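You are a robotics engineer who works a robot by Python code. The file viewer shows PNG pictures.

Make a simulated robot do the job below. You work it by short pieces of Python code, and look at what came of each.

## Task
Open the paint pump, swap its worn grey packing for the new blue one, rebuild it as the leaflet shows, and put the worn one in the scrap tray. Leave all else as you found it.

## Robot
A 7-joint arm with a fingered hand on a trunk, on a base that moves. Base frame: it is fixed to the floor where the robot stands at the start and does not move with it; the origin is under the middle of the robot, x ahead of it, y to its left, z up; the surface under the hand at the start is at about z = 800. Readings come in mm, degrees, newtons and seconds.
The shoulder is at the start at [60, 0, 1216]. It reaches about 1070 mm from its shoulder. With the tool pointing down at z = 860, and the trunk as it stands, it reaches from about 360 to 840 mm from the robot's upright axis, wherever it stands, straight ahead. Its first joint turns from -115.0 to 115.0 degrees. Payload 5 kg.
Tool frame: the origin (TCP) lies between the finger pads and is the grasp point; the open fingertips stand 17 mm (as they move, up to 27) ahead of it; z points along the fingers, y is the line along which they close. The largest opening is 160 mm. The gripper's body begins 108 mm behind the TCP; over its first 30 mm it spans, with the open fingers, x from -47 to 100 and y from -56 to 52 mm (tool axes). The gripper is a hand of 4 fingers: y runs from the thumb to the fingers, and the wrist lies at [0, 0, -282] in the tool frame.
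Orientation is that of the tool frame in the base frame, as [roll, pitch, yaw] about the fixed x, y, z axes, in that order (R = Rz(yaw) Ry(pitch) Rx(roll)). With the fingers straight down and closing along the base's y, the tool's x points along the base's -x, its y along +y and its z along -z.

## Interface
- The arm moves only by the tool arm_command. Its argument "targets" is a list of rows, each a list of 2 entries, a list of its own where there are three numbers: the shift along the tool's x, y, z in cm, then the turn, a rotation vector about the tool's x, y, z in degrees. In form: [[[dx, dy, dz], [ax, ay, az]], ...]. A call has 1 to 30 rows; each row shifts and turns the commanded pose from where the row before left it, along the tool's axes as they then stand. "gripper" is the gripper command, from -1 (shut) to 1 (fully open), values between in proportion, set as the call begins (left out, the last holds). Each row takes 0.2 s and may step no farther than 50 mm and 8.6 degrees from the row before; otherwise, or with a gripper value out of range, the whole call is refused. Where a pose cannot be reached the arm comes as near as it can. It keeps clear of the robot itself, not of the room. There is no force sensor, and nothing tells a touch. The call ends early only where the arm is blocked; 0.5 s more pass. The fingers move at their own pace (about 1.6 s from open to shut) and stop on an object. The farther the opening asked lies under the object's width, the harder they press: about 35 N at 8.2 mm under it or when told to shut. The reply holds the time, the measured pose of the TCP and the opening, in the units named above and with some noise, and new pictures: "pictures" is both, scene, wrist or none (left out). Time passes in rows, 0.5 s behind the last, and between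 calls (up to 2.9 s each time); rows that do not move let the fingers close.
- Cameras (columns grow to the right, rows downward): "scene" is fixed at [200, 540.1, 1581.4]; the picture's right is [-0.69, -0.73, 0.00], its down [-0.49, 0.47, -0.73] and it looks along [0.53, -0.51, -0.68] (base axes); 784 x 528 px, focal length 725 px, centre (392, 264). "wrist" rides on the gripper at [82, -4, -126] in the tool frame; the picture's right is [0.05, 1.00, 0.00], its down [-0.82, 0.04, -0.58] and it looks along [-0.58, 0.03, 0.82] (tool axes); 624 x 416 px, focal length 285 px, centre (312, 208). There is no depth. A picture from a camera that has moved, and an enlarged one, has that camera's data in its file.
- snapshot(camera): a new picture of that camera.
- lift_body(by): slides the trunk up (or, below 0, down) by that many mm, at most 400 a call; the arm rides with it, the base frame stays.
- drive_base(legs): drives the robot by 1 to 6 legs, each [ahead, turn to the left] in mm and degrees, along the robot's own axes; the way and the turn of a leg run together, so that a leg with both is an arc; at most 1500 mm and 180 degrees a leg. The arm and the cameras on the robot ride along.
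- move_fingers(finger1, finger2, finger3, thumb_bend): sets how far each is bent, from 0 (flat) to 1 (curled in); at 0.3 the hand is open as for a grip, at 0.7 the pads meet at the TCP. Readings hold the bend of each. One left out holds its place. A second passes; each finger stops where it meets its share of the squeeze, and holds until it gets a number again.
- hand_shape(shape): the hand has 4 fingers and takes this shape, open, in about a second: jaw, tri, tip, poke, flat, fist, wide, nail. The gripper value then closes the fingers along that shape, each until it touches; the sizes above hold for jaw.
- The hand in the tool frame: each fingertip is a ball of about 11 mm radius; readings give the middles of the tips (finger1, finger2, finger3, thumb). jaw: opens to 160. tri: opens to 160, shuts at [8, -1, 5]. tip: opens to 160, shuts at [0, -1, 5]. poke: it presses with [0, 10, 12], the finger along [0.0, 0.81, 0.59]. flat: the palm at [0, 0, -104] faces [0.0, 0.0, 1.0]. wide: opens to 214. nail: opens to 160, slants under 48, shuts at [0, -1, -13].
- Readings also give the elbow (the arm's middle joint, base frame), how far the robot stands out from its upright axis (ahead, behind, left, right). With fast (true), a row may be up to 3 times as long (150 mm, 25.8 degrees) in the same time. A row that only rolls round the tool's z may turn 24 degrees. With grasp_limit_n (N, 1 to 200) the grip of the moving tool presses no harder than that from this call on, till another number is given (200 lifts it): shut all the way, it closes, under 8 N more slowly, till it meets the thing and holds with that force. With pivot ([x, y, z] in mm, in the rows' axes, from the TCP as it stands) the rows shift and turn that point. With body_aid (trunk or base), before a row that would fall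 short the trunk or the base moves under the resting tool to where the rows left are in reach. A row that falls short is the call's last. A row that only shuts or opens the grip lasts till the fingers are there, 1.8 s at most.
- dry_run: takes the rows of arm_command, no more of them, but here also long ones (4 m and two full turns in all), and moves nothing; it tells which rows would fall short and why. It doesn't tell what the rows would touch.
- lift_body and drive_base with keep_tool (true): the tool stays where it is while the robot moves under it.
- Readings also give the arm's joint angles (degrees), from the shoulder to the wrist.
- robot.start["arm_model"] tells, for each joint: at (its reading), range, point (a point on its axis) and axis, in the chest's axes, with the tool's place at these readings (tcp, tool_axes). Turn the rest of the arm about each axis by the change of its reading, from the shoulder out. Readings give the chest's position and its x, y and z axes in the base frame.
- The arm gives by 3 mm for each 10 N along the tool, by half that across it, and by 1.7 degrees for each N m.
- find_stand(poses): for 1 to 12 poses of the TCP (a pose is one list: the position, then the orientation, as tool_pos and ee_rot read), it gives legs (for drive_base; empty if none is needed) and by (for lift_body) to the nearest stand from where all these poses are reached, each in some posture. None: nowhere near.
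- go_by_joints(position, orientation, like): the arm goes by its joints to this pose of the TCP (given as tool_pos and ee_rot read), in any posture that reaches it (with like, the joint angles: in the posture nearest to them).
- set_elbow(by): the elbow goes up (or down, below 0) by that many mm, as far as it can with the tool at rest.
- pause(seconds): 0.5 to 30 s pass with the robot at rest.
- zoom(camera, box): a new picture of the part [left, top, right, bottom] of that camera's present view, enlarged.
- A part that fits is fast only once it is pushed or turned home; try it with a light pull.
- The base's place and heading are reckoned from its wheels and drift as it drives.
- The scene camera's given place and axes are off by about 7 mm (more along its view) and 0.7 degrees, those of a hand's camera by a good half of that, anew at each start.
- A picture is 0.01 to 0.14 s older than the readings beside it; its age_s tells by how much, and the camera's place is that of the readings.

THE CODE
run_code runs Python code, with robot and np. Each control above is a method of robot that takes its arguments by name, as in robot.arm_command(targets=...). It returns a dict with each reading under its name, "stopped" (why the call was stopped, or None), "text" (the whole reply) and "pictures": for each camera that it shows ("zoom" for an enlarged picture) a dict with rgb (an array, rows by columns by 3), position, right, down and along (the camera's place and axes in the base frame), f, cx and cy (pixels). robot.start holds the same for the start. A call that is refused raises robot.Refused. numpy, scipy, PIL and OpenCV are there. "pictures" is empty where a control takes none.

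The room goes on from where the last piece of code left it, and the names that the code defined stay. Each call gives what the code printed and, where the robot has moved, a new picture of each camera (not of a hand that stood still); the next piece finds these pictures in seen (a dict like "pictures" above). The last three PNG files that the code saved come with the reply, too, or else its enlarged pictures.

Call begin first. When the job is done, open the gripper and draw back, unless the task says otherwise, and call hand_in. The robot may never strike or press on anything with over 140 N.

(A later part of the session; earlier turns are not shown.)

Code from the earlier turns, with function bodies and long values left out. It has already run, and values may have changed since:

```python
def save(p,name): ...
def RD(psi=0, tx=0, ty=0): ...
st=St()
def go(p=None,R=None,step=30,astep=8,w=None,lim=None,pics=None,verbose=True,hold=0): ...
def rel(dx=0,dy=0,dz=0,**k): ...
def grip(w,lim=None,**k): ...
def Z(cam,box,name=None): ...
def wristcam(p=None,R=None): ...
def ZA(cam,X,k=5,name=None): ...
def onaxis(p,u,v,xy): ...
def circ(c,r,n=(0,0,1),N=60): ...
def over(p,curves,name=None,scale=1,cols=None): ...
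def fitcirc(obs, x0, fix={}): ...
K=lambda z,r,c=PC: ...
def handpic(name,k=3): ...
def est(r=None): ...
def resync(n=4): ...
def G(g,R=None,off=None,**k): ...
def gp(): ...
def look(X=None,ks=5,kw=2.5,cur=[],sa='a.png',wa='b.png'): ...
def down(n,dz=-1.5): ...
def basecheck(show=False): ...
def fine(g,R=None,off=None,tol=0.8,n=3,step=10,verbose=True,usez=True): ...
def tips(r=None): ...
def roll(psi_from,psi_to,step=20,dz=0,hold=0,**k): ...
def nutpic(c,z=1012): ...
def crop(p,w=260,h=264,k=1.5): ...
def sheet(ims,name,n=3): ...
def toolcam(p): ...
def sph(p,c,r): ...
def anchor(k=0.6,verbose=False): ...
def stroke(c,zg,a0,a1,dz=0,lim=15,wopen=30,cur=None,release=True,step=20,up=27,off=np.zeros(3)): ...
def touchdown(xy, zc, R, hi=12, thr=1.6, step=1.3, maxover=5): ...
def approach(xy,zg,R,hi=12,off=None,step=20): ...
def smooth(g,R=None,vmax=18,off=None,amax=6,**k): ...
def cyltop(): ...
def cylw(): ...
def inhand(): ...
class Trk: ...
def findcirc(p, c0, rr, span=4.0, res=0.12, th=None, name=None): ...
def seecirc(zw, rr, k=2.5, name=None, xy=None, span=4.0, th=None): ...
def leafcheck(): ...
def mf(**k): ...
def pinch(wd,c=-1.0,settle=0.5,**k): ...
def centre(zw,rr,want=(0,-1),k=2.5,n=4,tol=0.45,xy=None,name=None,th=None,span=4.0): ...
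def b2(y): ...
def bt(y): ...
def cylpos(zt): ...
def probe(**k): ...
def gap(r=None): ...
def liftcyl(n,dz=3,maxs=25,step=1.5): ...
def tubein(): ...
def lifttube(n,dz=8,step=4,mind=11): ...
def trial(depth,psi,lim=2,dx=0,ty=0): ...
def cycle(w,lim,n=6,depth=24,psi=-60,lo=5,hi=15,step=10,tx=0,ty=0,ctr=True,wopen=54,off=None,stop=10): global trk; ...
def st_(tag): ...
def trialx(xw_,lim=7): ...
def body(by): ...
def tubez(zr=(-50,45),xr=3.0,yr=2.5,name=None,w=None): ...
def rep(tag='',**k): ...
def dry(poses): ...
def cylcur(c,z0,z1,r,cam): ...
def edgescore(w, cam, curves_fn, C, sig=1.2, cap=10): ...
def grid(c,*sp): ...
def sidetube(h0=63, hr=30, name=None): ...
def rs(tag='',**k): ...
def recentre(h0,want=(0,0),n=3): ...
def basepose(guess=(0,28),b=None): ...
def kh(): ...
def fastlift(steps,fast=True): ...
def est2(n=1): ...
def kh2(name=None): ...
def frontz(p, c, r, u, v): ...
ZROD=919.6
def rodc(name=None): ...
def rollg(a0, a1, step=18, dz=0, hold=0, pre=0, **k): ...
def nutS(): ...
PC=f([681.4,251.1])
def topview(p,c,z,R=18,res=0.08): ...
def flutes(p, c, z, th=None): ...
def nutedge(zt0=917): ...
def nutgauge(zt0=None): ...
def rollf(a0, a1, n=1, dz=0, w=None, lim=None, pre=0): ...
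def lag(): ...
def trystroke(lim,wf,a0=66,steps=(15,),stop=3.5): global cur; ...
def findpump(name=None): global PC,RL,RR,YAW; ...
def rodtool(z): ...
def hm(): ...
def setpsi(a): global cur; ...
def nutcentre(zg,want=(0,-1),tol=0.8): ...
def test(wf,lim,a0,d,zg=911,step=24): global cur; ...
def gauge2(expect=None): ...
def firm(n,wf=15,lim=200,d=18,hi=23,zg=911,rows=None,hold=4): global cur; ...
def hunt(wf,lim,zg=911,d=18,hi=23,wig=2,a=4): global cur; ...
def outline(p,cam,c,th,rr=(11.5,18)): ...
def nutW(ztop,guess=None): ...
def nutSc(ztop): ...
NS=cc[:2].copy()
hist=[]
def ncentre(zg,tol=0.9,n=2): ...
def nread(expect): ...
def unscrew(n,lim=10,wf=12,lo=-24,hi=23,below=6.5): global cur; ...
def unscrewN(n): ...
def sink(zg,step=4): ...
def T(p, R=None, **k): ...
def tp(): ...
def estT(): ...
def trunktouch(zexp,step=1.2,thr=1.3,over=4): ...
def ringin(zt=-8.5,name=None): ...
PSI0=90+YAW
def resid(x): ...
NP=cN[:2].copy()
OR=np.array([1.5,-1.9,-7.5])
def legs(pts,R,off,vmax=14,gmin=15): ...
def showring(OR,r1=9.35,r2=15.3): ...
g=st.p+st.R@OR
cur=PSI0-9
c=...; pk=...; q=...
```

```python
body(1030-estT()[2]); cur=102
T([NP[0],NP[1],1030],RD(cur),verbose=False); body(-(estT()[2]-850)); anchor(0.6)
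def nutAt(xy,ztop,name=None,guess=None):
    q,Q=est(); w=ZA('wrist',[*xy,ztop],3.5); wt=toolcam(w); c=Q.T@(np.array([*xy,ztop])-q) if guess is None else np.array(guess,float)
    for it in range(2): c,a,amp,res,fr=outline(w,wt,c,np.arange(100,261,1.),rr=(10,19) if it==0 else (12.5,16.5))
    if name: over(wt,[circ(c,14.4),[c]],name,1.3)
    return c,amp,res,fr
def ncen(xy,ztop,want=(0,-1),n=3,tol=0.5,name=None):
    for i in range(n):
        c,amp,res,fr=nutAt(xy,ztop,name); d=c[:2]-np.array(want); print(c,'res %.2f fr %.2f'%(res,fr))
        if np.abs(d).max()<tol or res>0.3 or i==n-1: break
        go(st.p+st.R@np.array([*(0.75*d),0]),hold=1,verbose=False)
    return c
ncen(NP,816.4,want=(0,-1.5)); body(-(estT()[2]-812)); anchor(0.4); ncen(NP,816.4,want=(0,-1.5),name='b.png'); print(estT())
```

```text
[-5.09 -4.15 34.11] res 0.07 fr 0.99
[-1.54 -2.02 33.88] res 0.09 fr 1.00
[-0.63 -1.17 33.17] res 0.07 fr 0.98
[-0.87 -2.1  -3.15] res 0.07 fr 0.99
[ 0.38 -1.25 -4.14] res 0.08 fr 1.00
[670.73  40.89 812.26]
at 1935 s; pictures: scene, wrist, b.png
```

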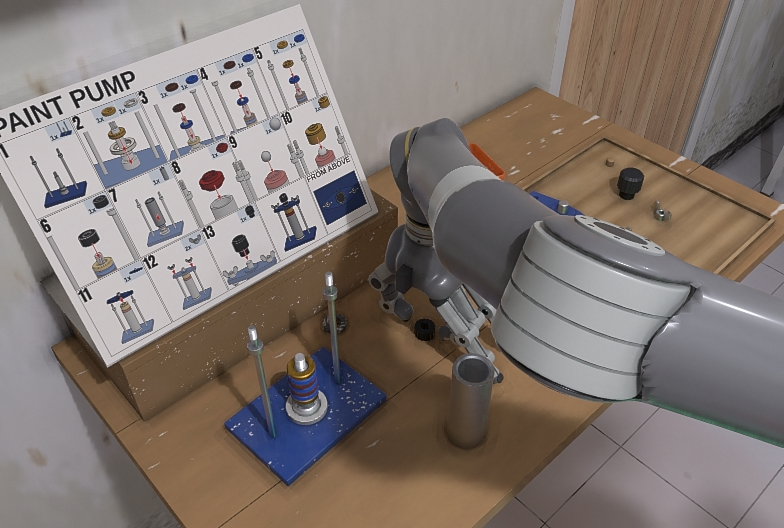

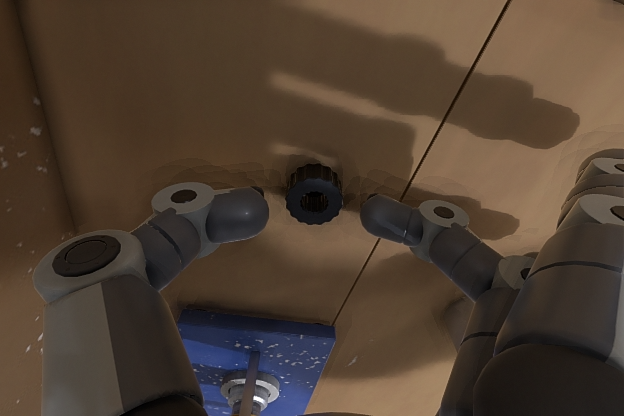

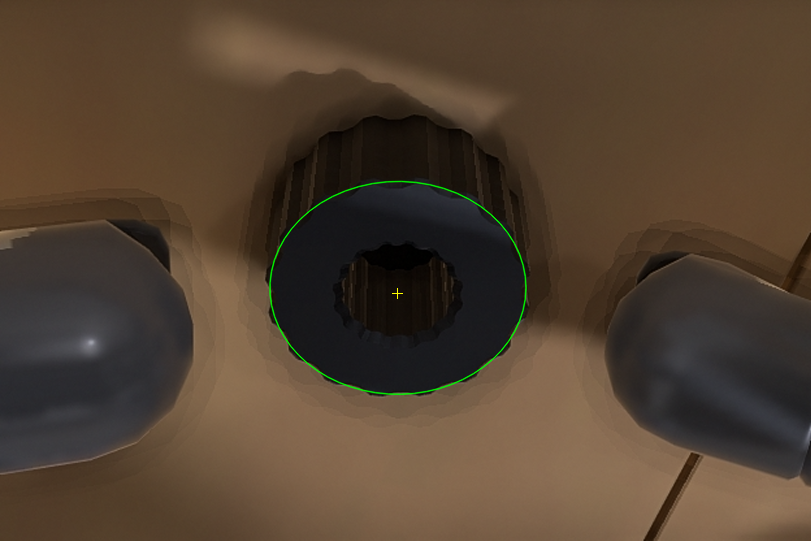

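```python
body(-(estT()[2]-803)); anchor(0.4); c=ncen(NP,816.4,want=(0,-1.5),n=3,tol=0.5)
for i in range(3):
    z=estT()[2]
    if z<799.4: break
    body(-min(2.5,z-798.7)); print(estT(),lag())
c=ncen(NP,816.4,want=(0,-1.5),n=1)
grip(0,lim=5,hold=3); print(gap(),st.r['fingertips'])
def nutin(zt,name=None,guess=(0,-1)):
    w=Z('wrist',[255,165,375,255]); wt=toolcam(w); c=np.array([*guess,zt],float)
    for it in range(2): c,a,amp,res,fr=outline(w,wt,c,np.r_[np.arange(130,231,1.)],rr=(10,19) if it==0 else (12.5,16.5))
    if name: over(wt,[circ(c,14.4),[c]],name,1.2)
    return c.round(2),round(res,2),round(fr,2)
print(nutin(-16.5))
for d in (6,8):
    rel(dz=d,verbose=False); print(gap(),st.r['fingertips'],nutin(-16.5,name='b.png'))
ZA('scene',[*NP,825],6,'a.png')
```

```text
[  0.81  -1.12 -13.32] res 0.07 fr 0.99
[ -0.18  -1.93 -13.36] res 0.08 fr 0.98
[670.64  39.44 800.3 ] (array([ 1.3, -0.3, -0.4]), np.float64(-0.0))
[670.98  39.84 799.29] (array([ 1.3, -0.7, -0.1]), np.float64(-0.0))
[ -0.4   -1.22 -17.11] res 0.07 fr 0.99
t1939 pos [668.9, 40.0, 801.3] err [-0.34 -0.18  1.78] rerr [-0.16  1.   -0.11] w 25.4 tips [0.1, 21.8, -13.0] [0.0, -27.0, -14.0] 
25.8 [[30.3, 111.4, -5.6], [0.1, 21.8, -13.0], [-30.0, 113.1, -4.8], [0.0, -27.0, -14.0]]
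(array([ -1.67,  -2.12, -16.5 ]), np.float64(0.06), np.float64(1.0))
25.8 [[29.0, 107.2, -1.8], [0.1, 21.8, -13.0], [-30.2, 107.5, -1.8], [0.0, -27.0, -14.0]] (array([ -1.67,  -2.12, -16.5 ]), np.float64(0.06), np.float64(1.0))
25.8 [[30.7, 100.4, 2.3], [0.1, 21.8, -13.0], [-29.5, 100.4, 1.4], [0.0, -27.0, -14.0]] (array([ -1.67,  -2.14, -16.5 ]), np.float64(0.06), np.float64(0.99))
at 1941 s; pictures: scene, wrist, b.png, a.png
```

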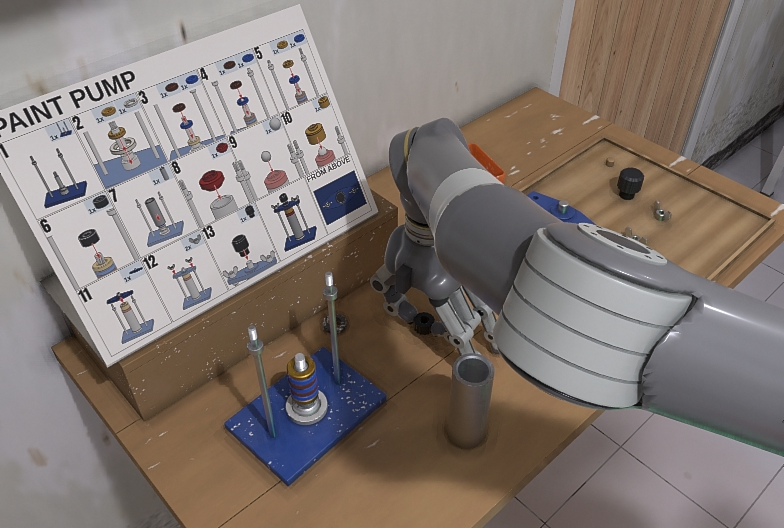

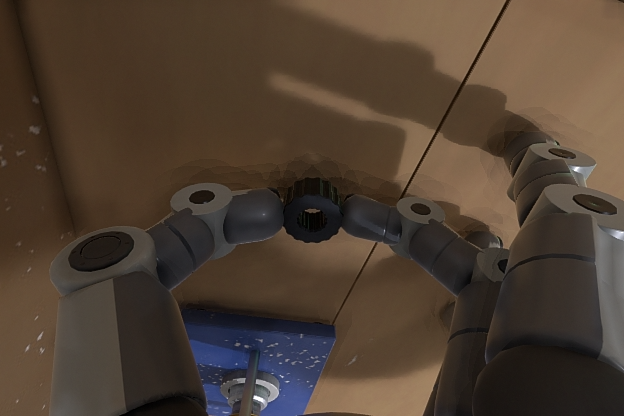

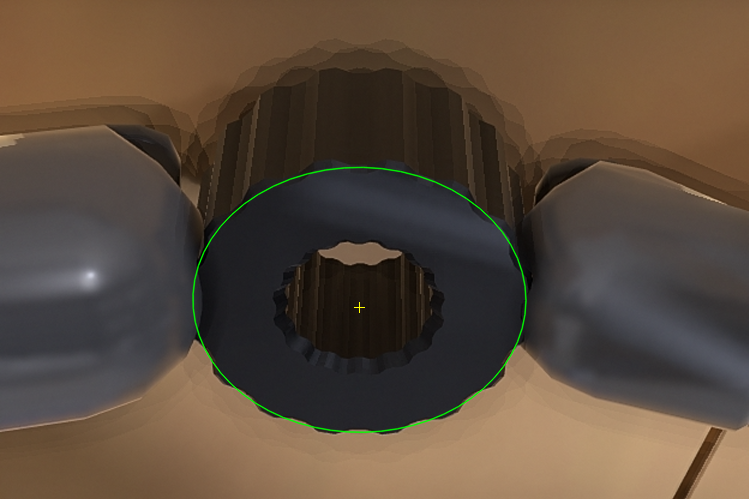

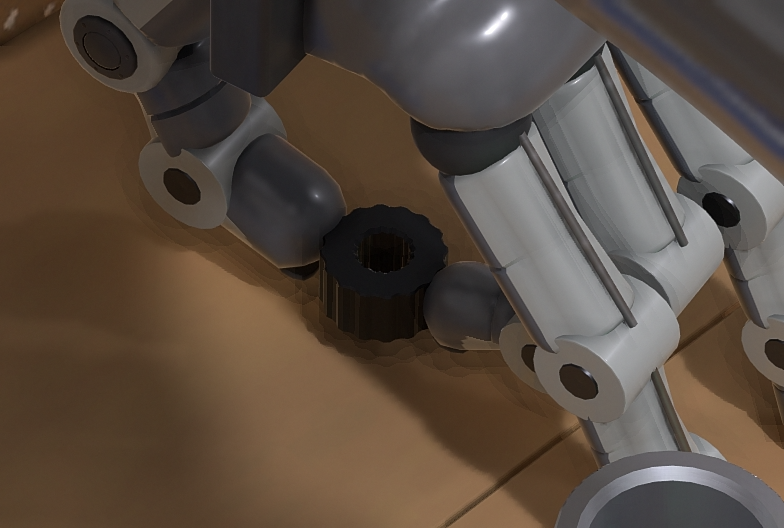

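```python
ON=np.array([-0.9,-2.1,-17.5])
body(955-estT()[2]); print(gap(),nutin(-17.5))
cur=PSI0+9
ok=gap()>15 and legs([[570,120,972],[570,240,972],[PC[0]+1,PC[1],972]],RD(cur),ON)
anchor(0.6); print(nutin(-17.5), estT())
if ok:
    G([PC[0]+0.5,PC[1],972],RD(cur),off=ON,hold=1)
    q,Q=est(); body(-((q+Q@ON)[2]-942))
    q,Q=est(); rw=q+Q@ON; print(rw,gap())
    w=ZA('wrist',[*PC,930],4); wt=toolcam(w); zt=q[2]-ZROD
    over(wt,[circ(ON,14.4),circ([ON[0],ON[1],zt],4.85),circ([ON[0],ON[1],q[2]-902],15.3),circ(ON+[0,0,15],14.4)],'b.png',1.4)
    s=ZA('scene',[*PC,920],6); over(s,[circ([*NS,rw[2]],14.4),circ([*NS,rw[2]-15],14.4),circ([*NS,ZROD],4.85)],'a.png',1.3);
```

```text
25.8 (array([ -0.74,  -2.14, -17.5 ]), np.float64(0.05), np.float64(1.0))
[570 120 972] gap 25.8
[570 240 972] gap 25.8
[675. 247. 972.] gap 25.8
(array([ -0.71,  -2.18, -17.5 ]), np.float64(0.06), np.float64(1.0)) [675.53 246.93 953.88]
t1953 pos [672.9, 246.9, 954.5] err [-0.04  1.01  0.  ] rerr [ 0.07 -0.29  0.14] w 25.2 tips [0.1, 21.8, -13.0] [0.0, -27.0, -14.0] 
[674.42 246.95 943.84] 25.8
at 1954 s; pictures: scene, wrist, b.png, a.png
```

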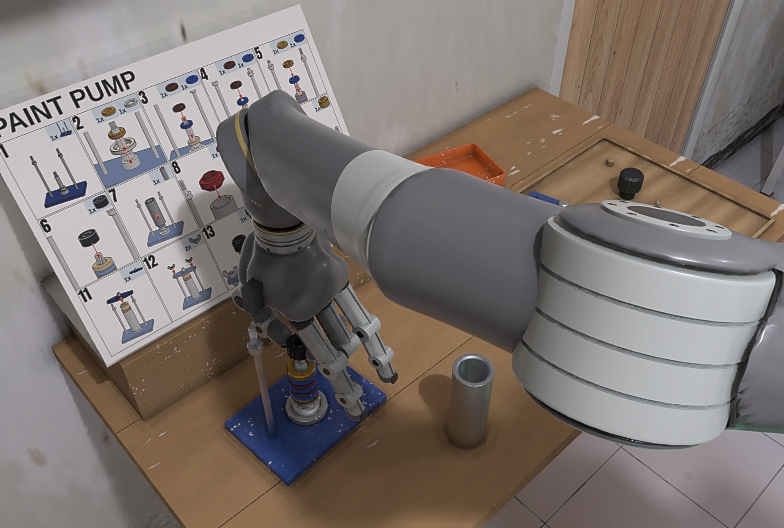

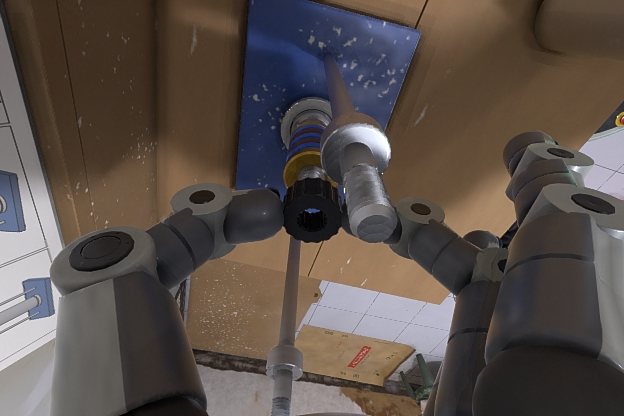

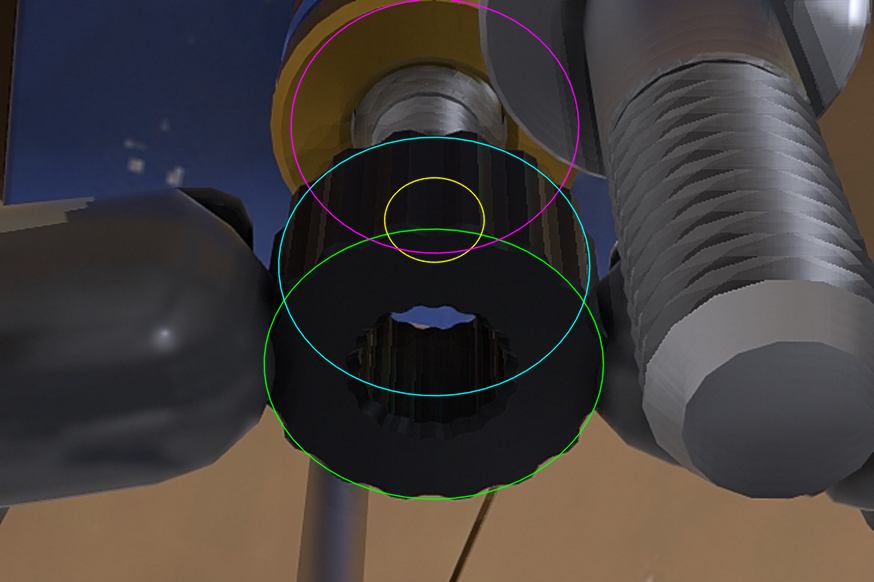

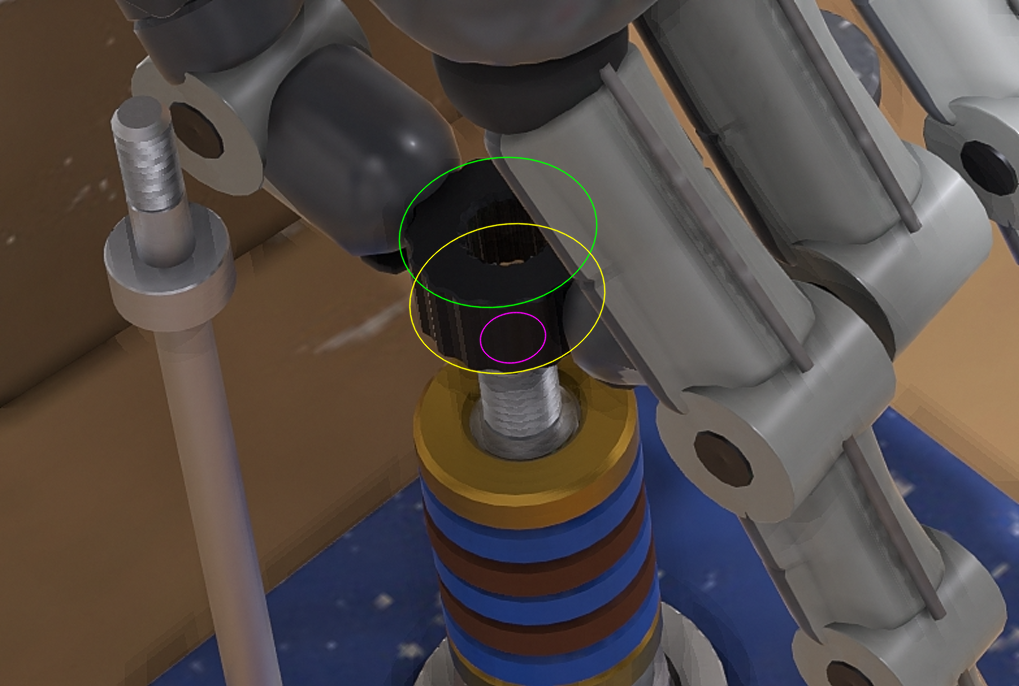

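```python
ON=np.array([-0.72,-2.16,-17.5])
go(st.p+st.R@np.array([0,-0.6,0]),hold=1,verbose=False)
ims=[]
for zt in (937,933.5,930,927,924.5):
    q,Q=est(); rw=q+Q@ON; body(-(rw[2]-zt)); q,Q=est(); rw=q+Q@ON; c=nutin(-17.5); print(rw,lag(),gap(),c)
    s=ZA('scene',[*PC,920],6); ims.append(over(s,[circ([*NS,rw[2]],14.4),circ([*NS,rw[2]-15],14.4)])[130:400,270:530])
    if np.abs(c[0][:2]-ON[:2]).max()>1.2: break
sheet(ims,'a.png',3); nutin(-17.5,'b.png')
```

```text
[674.35 247.08 936.61] (array([-0.6,  0.9,  1. ]), np.float64(0.1)) 25.8 (array([ -0.7 ,  -2.14, -17.5 ]), np.float64(0.06), np.float64(1.0))
[675.45 247.75 932.28] (array([ 0.6, -0. , -0.4]), np.float64(0.1)) 25.8 (array([ -0.7 ,  -2.16, -17.5 ]), np.float64(0.06), np.float64(1.0))
[675.13 248.02 931.32] (array([0.1, 1.6, 0.7]), np.float64(0.1)) 25.8 (array([ -0.98,  -2.28, -17.5 ]), np.float64(0.06), np.float64(1.0))
[675.12 246.78 926.82] (array([-0. ,  0.4,  1. ]), np.float64(0.1)) 24.2 (array([ -0.9 ,  -2.24, -17.5 ]), np.float64(0.05), np.float64(1.0))
[675.64 247.84 923.03] (array([ 0.6,  1.1, -0.7]), np.float64(0.1)) 24.2 (array([ -0.85,  -2.35, -17.5 ]), np.float64(0.06), np.float64(1.0))
at 1958 s; pictures: scene, wrist, a.png, b.png
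```

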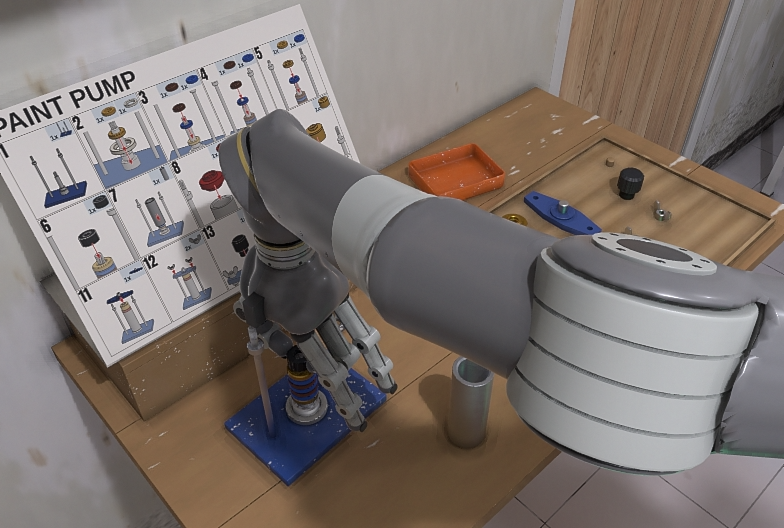

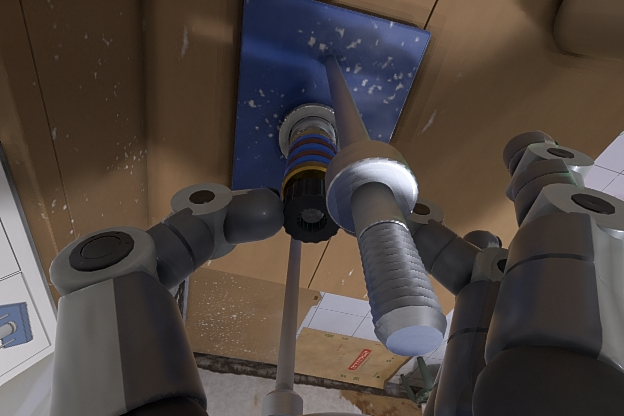

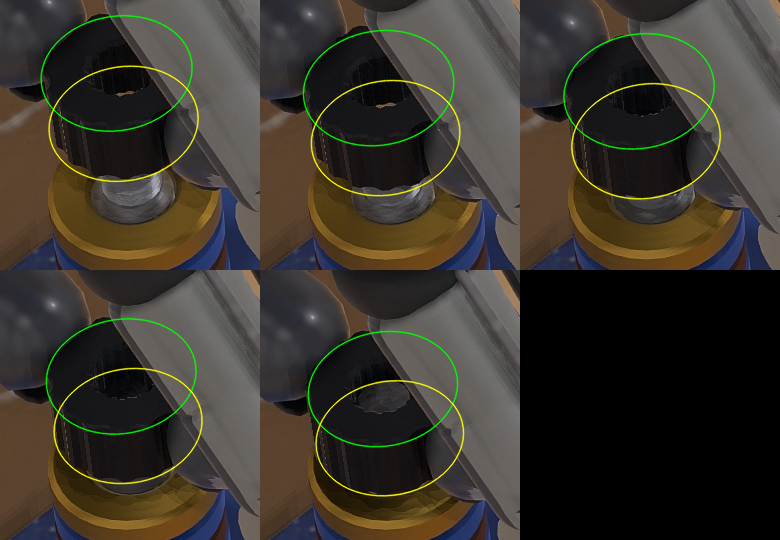

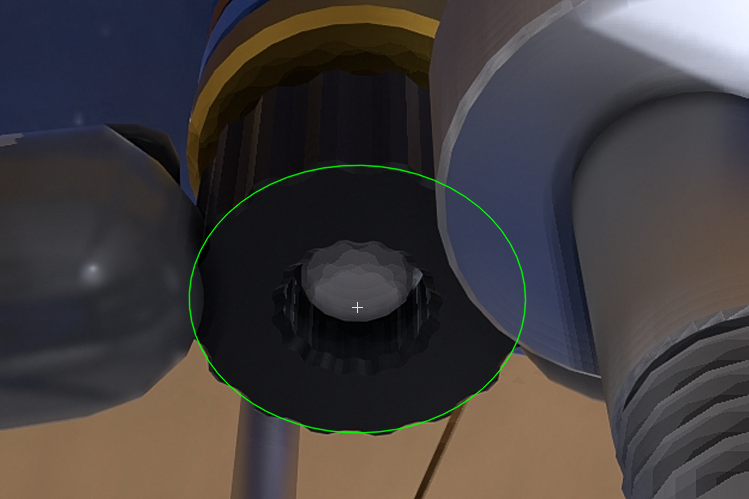

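```python
g=st.p+st.R@ON; cur=PSI0-10
smooth(g+[0,0,-0.5],RD(cur),off=ON,amax=6,verbose=False); print(gap(),lag())
grip(44,hold=1); body(20); setpsi(PSI0+23)
print(nutSc(924.0)); ZA('scene',[*PC,915],6,'a.png')
body(1030-estT()[2]); setpsi(PSI0)
r=robot.hand_shape(shape='tip'); st.r=r; grip(42,verbose=False); print(st.r['fingertips'],st.r['joint angles'])
```

```text
24.2 (array([0.4, 0.6, 0.1]), np.float64(-0.2))
t1961 pos [672.7, 246.6, 907.2] err [-0.54 -0.12  1.22] rerr [-0.09  0.11 -0.16] w 42.2 tips [-0.3, 32.7, -12.8] [-0.3, -35.1, -14.0] 
(np.float64(923.6907804117265), np.float64(0.03922400178084065), np.float64(6.4027720644378805), np.float64(0.07212057889328154), np.float64(0.9933774834437086))
[[29.9, 123.3, -13.9], [0.2, 28.1, 5.4], [-30.1, 120.0, -10.7], [0.1, -34.9, 4.3]] [-57.4, 74.7, -67.7, 76.7, 43.6, 86.6, 137.6]
at 1969 s; pictures: scene, wrist, a.png
```

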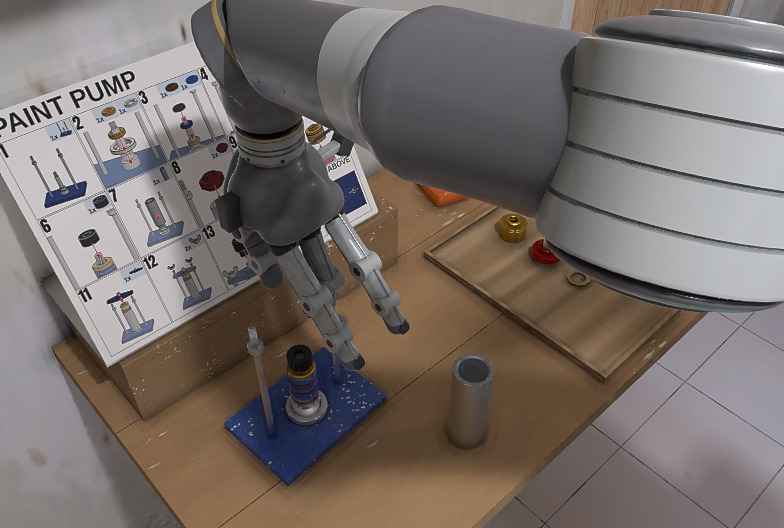

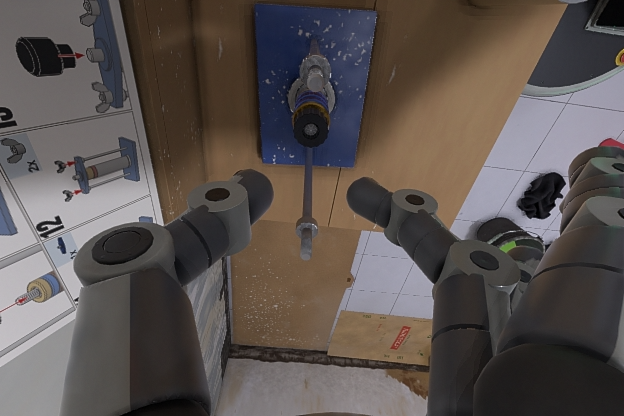

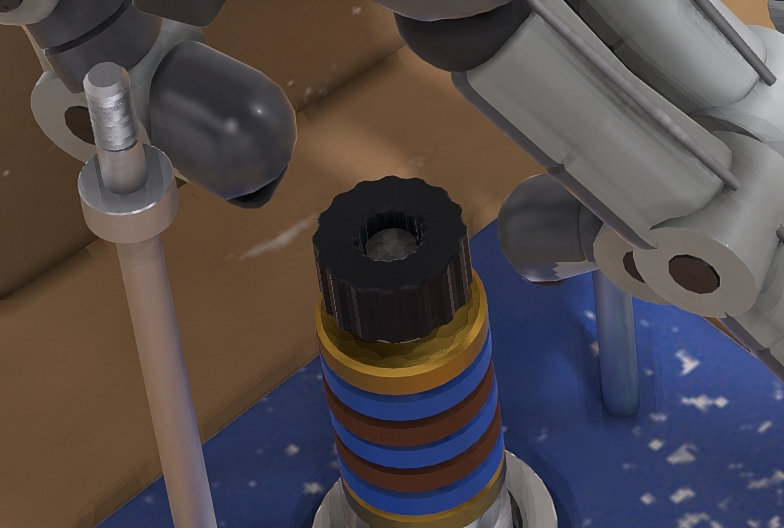

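```python
import time
def screw(n,lim=10,wf=12,lo=-24,hi=23,below=6.5,dz=-0.25):
    global cur
    for i in range(n):
        setpsi(PSI0+hi); c=ncentre(max(910.2,st.nt-below)); z0=st.nt
        rollf(cur,PSI0+lo,n=2,w=wf,lim=lim,pre=2); cur=PSI0+lo; g=gap(); l=lag()
        grip(42,verbose=False); setpsi(PSI0+hi); d,side=nread(lo-hi); hist.append((st.turn,st.nt))
        print(i,'c',c[:2].round(1),'gap',g,'lag',l[0],'turned',None if d is None else round(d,1),'total %.0f top %.2f side %.2f'%(st.turn,st.nt,side))
        if d is None or abs(side)>0.8: return False
        if abs(st.nt-z0+0.225)>0.15: print('height step odd',st.nt-z0); return False
    return True
hist=[]
G([PC[0],PC[1],1026],RD(PSI0+23),verbose=False,hold=1); cur=PSI0+23
body(-(est2()[2]-938)); st.nt=923.7; c=ncentre(938,n=3); print(c)
z,side,ph,res,fr=nutSc(st.nt); st.nt=z; st.ph=ph; st.turn=0; print(z,side,ph)
t0=time.time(); print(screw(3),time.time()-t0)
save(st.ns,'a.png')
```

```text
[ 0.19 -0.73 19.02]
923.6907947821138 0.04094450178519913 6.4388636779229
0 c [ 0.9 -1. ] gap 24.0 lag [-0.3 -0.4  0.3] turned -47.9 total -48 top 923.46 side 0.05
1 c [-0.2 -0.6] gap 24.5 lag [-0.1 -0.8 -0. ] turned -46.1 total -94 top 923.22 side 0.07
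2 c [-0.  -1.5] gap 24.9 lag [ 0.1  0.6 -0.2] turned -43.9 total -138 top 923.02 side 0.09
True 65.64505624771118
at 1988 s; pictures: scene, wrist, a.png
```

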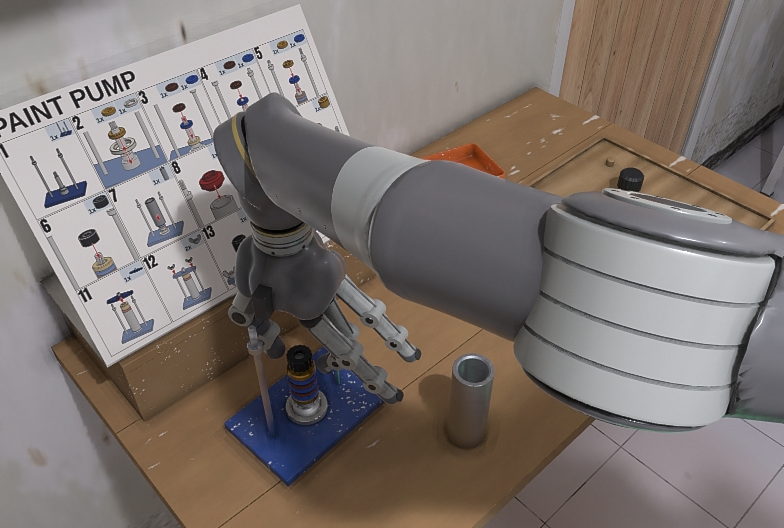

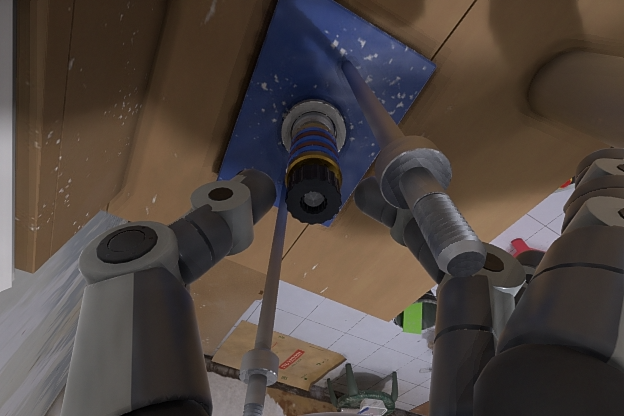

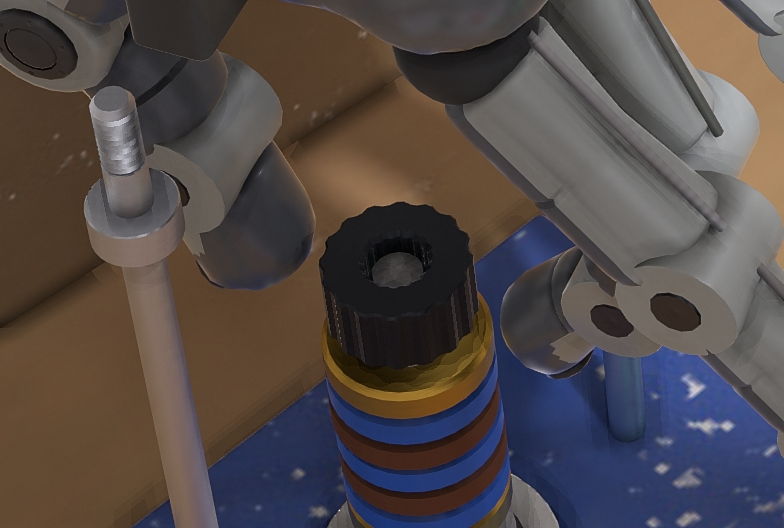

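```python
t0=time.time(); print(screw(9),time.time()-t0)
```

```text
0 c [ 0.7 -1.4] gap 24.6 lag [0.6 0.5 0.6] turned -46.3 total -184 top 922.78 side 0.07
1 c [ 1.5 -1. ] gap 25.5 lag [-0.3  0.9 -1.2] turned -47.3 total -231 top 922.56 side 0.07
2 c [-0.4 -0.9] gap 24.3 lag [-0.4  0.2 -0.8] turned -45.5 total -277 top 922.34 side 0.08
3 c [ 0.3 -1.1] gap 24.8 lag [-0.8 -0.6 -0.2] turned -43.7 total -321 top 922.15 side 0.05
4 c [-0.1 -0.3] gap 25.2 lag [ 2.4  0.1 -0.2] turned -47.7 total -368 top 921.90 side 0.06
5 c [-0.4 -1.8] gap 24.6 lag [-0.6  0.8  0.6] turned -46.6 total -415 top 921.67 side 0.05
6 c [ 0.1 -1.5] gap 23.6 lag [ 0.   1.3 -0.1] turned -45.4 total -460 top 921.47 side 0.07
7 c [-0.  -0.5] gap 24.1 lag [0.9 0.5 0.3] turned -45.4 total -506 top 921.23 side 0.05
8 c [ 0.4 -0.4] gap 22.6 lag [0.9 0.4 0.1] turned -47.3 total -553 top 921.00 side 0.06
True 168.914719581604
at 2031 s; pictures: scene, wrist, 3714_zoom.png, 3719_zoom.png, 3723_zoom.png
```

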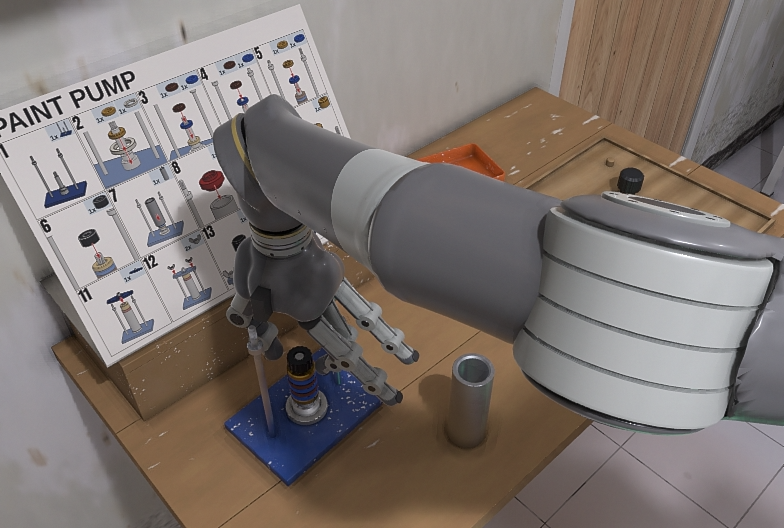

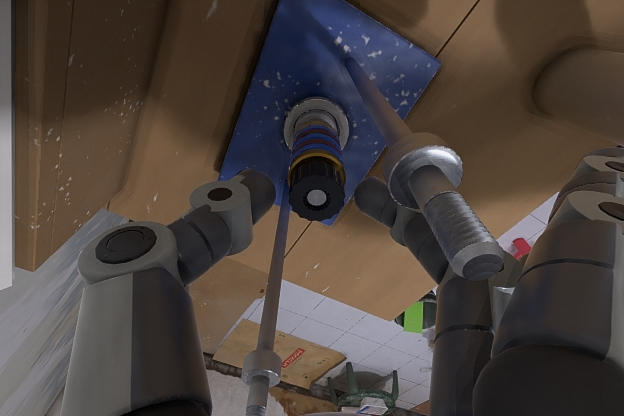

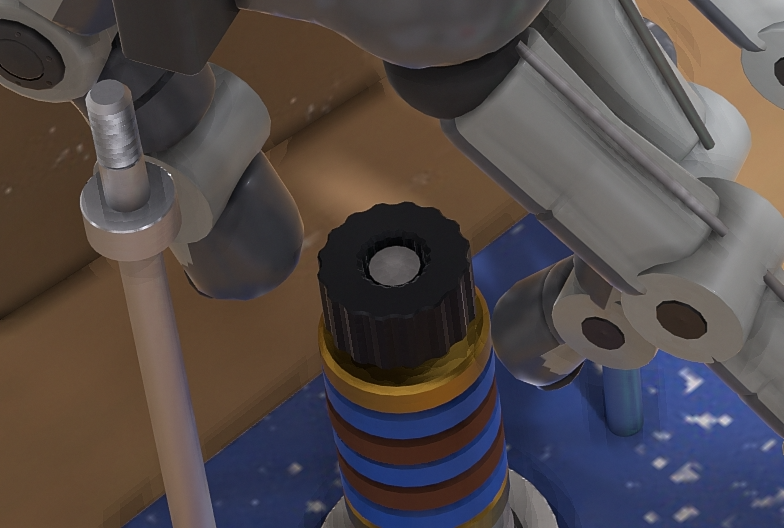

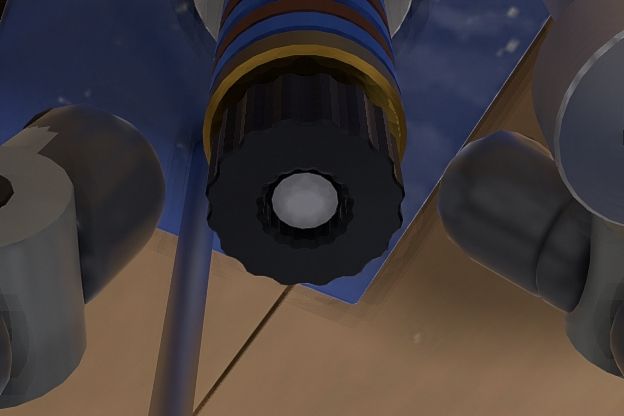

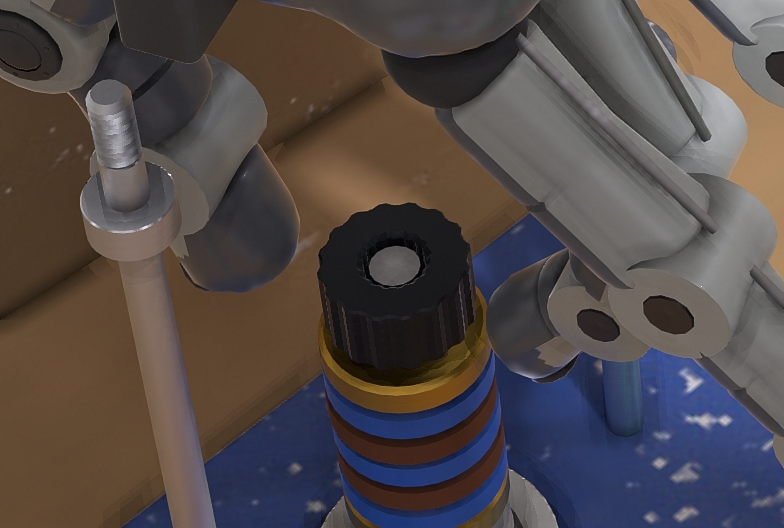

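```python
t0=time.time(); print(screw(9),time.time()-t0); save(st.ns,'a.png')
```

```text
0 c [-0.2 -1.2] gap 21.8 lag [ 1.6  0.6 -1. ] turned -46.4 total -600 top 920.78 side 0.06
1 c [ 0.6 -1.4] gap 23.9 lag [-0.4 -0.   0.9] turned -43.1 total -643 top 920.58 side 0.07
2 c [-0.2 -1.7] gap 26.5 lag [ 1.1  0.7 -0.3] turned -46.3 total -689 top 920.35 side 0.06
3 c [ 0.1 -0.8] gap 23.5 lag [0.2 0.2 0.5] turned -47.4 total -736 top 920.11 side 0.07
4 c [ 0.5 -0.7] gap 23.7 lag [ 0.2 -0.2  0.5] turned -45.7 total -782 top 919.89 side 0.06
5 c [-0.2 -0.8] gap 23.7 lag [0.4 0.7 1. ] turned -44.2 total -826 top 919.68 side 0.08
6 c [ 0.1 -0.7] gap 26.0 lag [ 0.7  0.8 -0.4] turned -48.1 total -874 top 919.43 side 0.07
7 c [ 0.5 -1.5] gap 24.7 lag [-0.1  1.4 -1.5] turned -46.6 total -921 top 919.20 side 0.06
8 c [ 0.  -1.5] gap 24.8 lag [1.  1.7 0.4] turned -45.1 total -966 top 919.01 side 0.06
True 148.2301332950592
at 2072 s; pictures: scene, wrist, a.png
```

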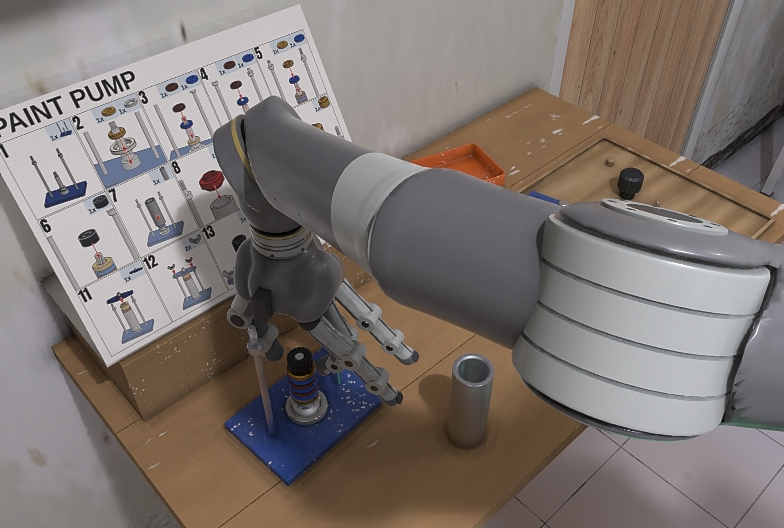

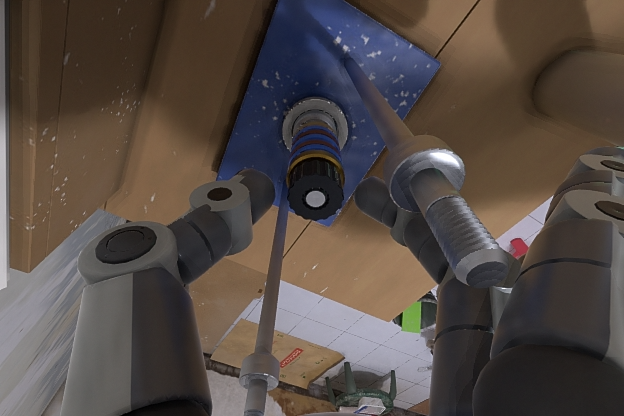

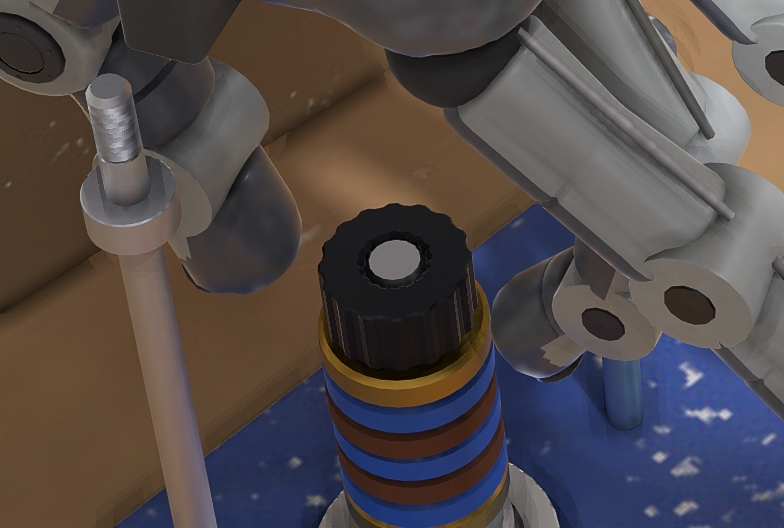

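```python
t0=time.time(); print(screw(7),time.time()-t0); save(st.ns,'a.png')
```

```text
0 c [ 0.7 -1.9] gap 25.1 lag [ 0.4  1.4 -0.6] turned -46.7 total -1013 top 918.77 side 0.06
1 c [-0.3 -0.8] gap 23.6 lag [-0.2 -0.2  1.3] turned -47.3 total -1060 top 918.55 side 0.07
2 c [-1.4 -1.8] gap 23.6 lag [-1.4 -1.2  0.9] turned -46.0 total -1106 top 918.32 side 0.06
3 c [ 0.2 -0.8] gap 25.7 lag [-0.   0.4  0.5] turned -43.8 total -1150 top 918.11 side 0.07
4 c [-0.7 -1. ] gap 24.2 lag [-1.  -0.6 -0.6] turned -47.9 total -1198 top 917.85 side 0.05
5 c [ 0.4 -1.8] gap 24.1 lag [-0.2  1.5 -0.7] turned -46.8 total -1244 top 917.65 side 0.05
6 c [ 0.3 -1.9] gap 24.2 lag [-0.7 -0.  -0.2] turned -44.7 total -1289 top 917.42 side 0.06
True 137.18782424926758
at 2108 s; pictures: scene, wrist, a.png
```

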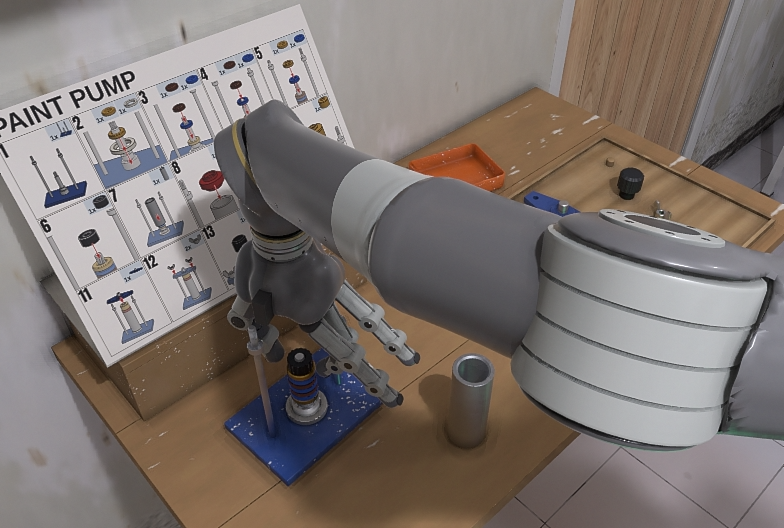

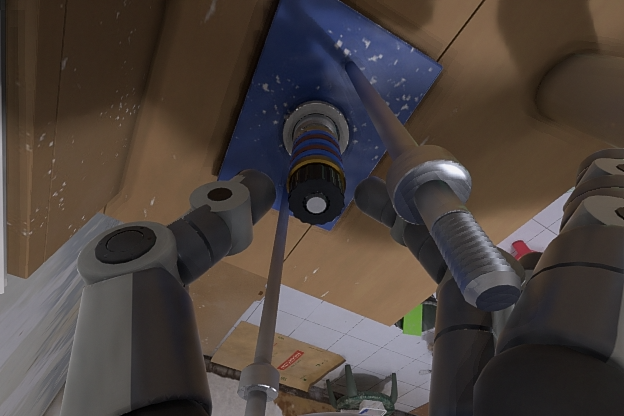

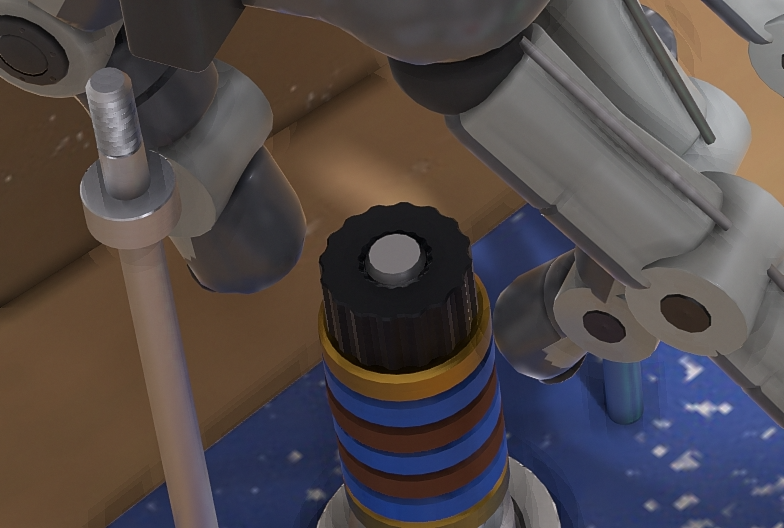

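```python
def tight(n,wf=12,lim=10,d=18,hi=23,zg=911,hold=2,start=None,rows=1):
    global cur
    for i in range(n):
        setpsi(PSI0+hi); c=ncentre(zg,tol=0.7,n=3); z=est2()[2]
        if start is not None: setpsi(PSI0+start)
        grip(wf,lim=lim,hold=hold,verbose=False); g0=gap()
        rollf(cur,cur-d,n=rows); cur-=d; g=gap(); l=lag()
        grip(42,verbose=False); setpsi(PSI0+hi); dd,side=nread(-16.5); hist.append((st.turn,st.nt))
        print(i,(wf,lim),'z %.1f c'%z,c[:2].round(1),'gap',g0,g,'lag',l[0],l[1],'turned',None if dd is None else round(dd,1),'total %.0f top %.2f side %.2f ph %.1f'%(st.turn,st.nt,side,st.ph))
        if dd is None or abs(side)>0.6: return False
    return True
print(tight(4,12,12), (17.45+YAW)%22.5); save(st.ns,'a.png')
```

```text
0 (12, 12) z 909.4 c [ 0.3 -1.4] gap 24.9 24.9 lag [ 1.3 -0.2 -0.3] -0.1 turned -17.2 total -1306 top 917.34 side 0.06 ph 5.2
1 (12, 12) z 910.8 c [ 0.1 -1. ] gap 22.6 22.6 lag [-0.4  1.  -1.5] -0.3 turned -17.0 total -1323 top 917.27 side 0.07 ph 10.7
2 (12, 12) z 911.0 c [ 0.3 -0.9] gap 24.7 23.9 lag [ 1.3 -0.2 -1. ] -0.4 turned -14.3 total -1337 top 917.18 side 0.07 ph 19.0
3 (12, 12) z 910.1 c [-0.3 -0.4] gap 23.5 23.5 lag [ 0.8 -0.5  1.1] 0.0 turned -16.6 total -1354 top 917.11 side 0.06 ph 2.3
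True 21.719422279229477
at 2131 s; pictures: scene, wrist, a.png
```

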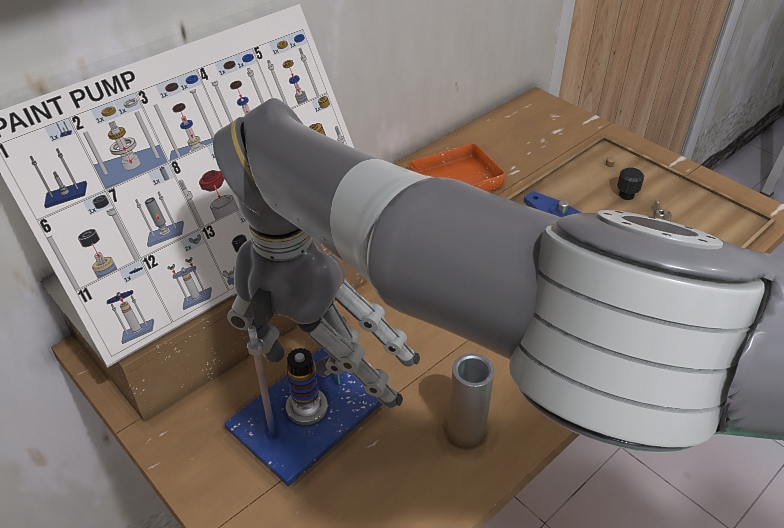

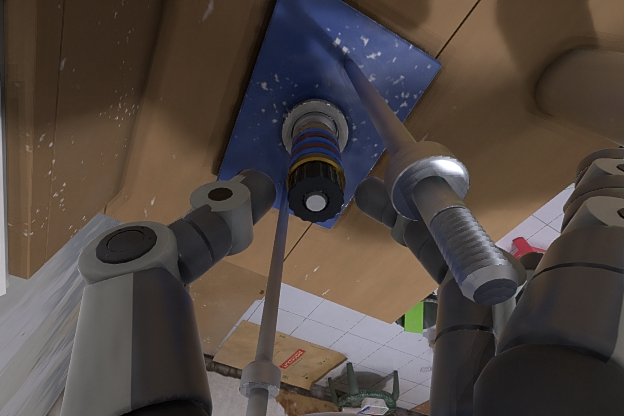

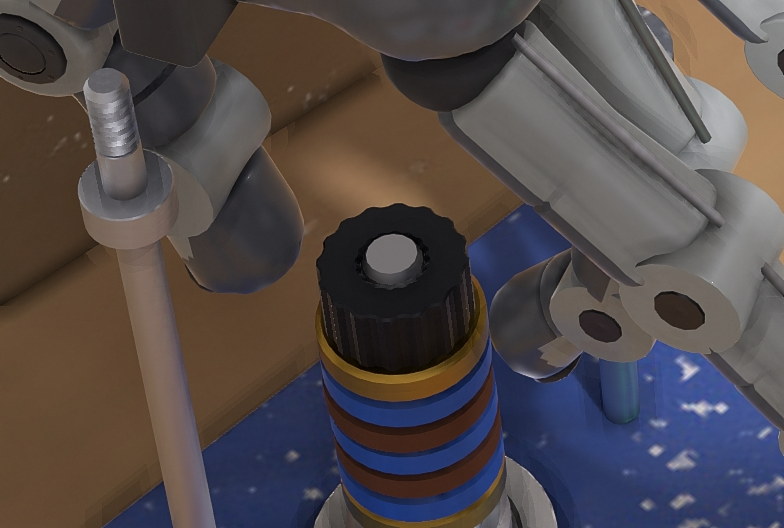

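```python
print(tight(2,12,14)); print(tight(3,8,35)); save(st.ns,'a.png')
```

```text
0 (12, 14) z 910.3 c [-0.  -0.4] gap 24.2 22.4 lag [-0.6  0.5  1.1] -0.1 turned -13.5 total -1368 top 917.06 side 0.08 ph 11.3
1 (12, 14) z 911.6 c [-0.1 -1.2] gap 23.9 23.9 lag [ 0.   0.5 -0.2] -0.1 turned -16.0 total -1384 top 917.00 side 0.08 ph 17.9
True
0 (8, 35) z 910.4 c [-0.2 -0.8] gap 21.9 21.9 lag [ 0.2  0.7 -0.8] -0.1 turned -14.1 total -1398 top 916.96 side 0.07 ph 3.8
1 (8, 35) z 911.0 c [ 0.1 -0.9] gap 22.4 22.9 lag [ 0.5  1.8 -0.5] -0.2 turned -3.2 total -1401 top 916.91 side 0.07 ph 0.6
2 (8, 35) z 910.3 c [ 0.2 -0.5] gap 23.2 23.2 lag [ 0.3 -1.5 -0.6] -0.1 turned -15.1 total -1416 top 916.86 side 0.06 ph 8.0
True
at 2157 s; pictures: scene, wrist, a.png
```

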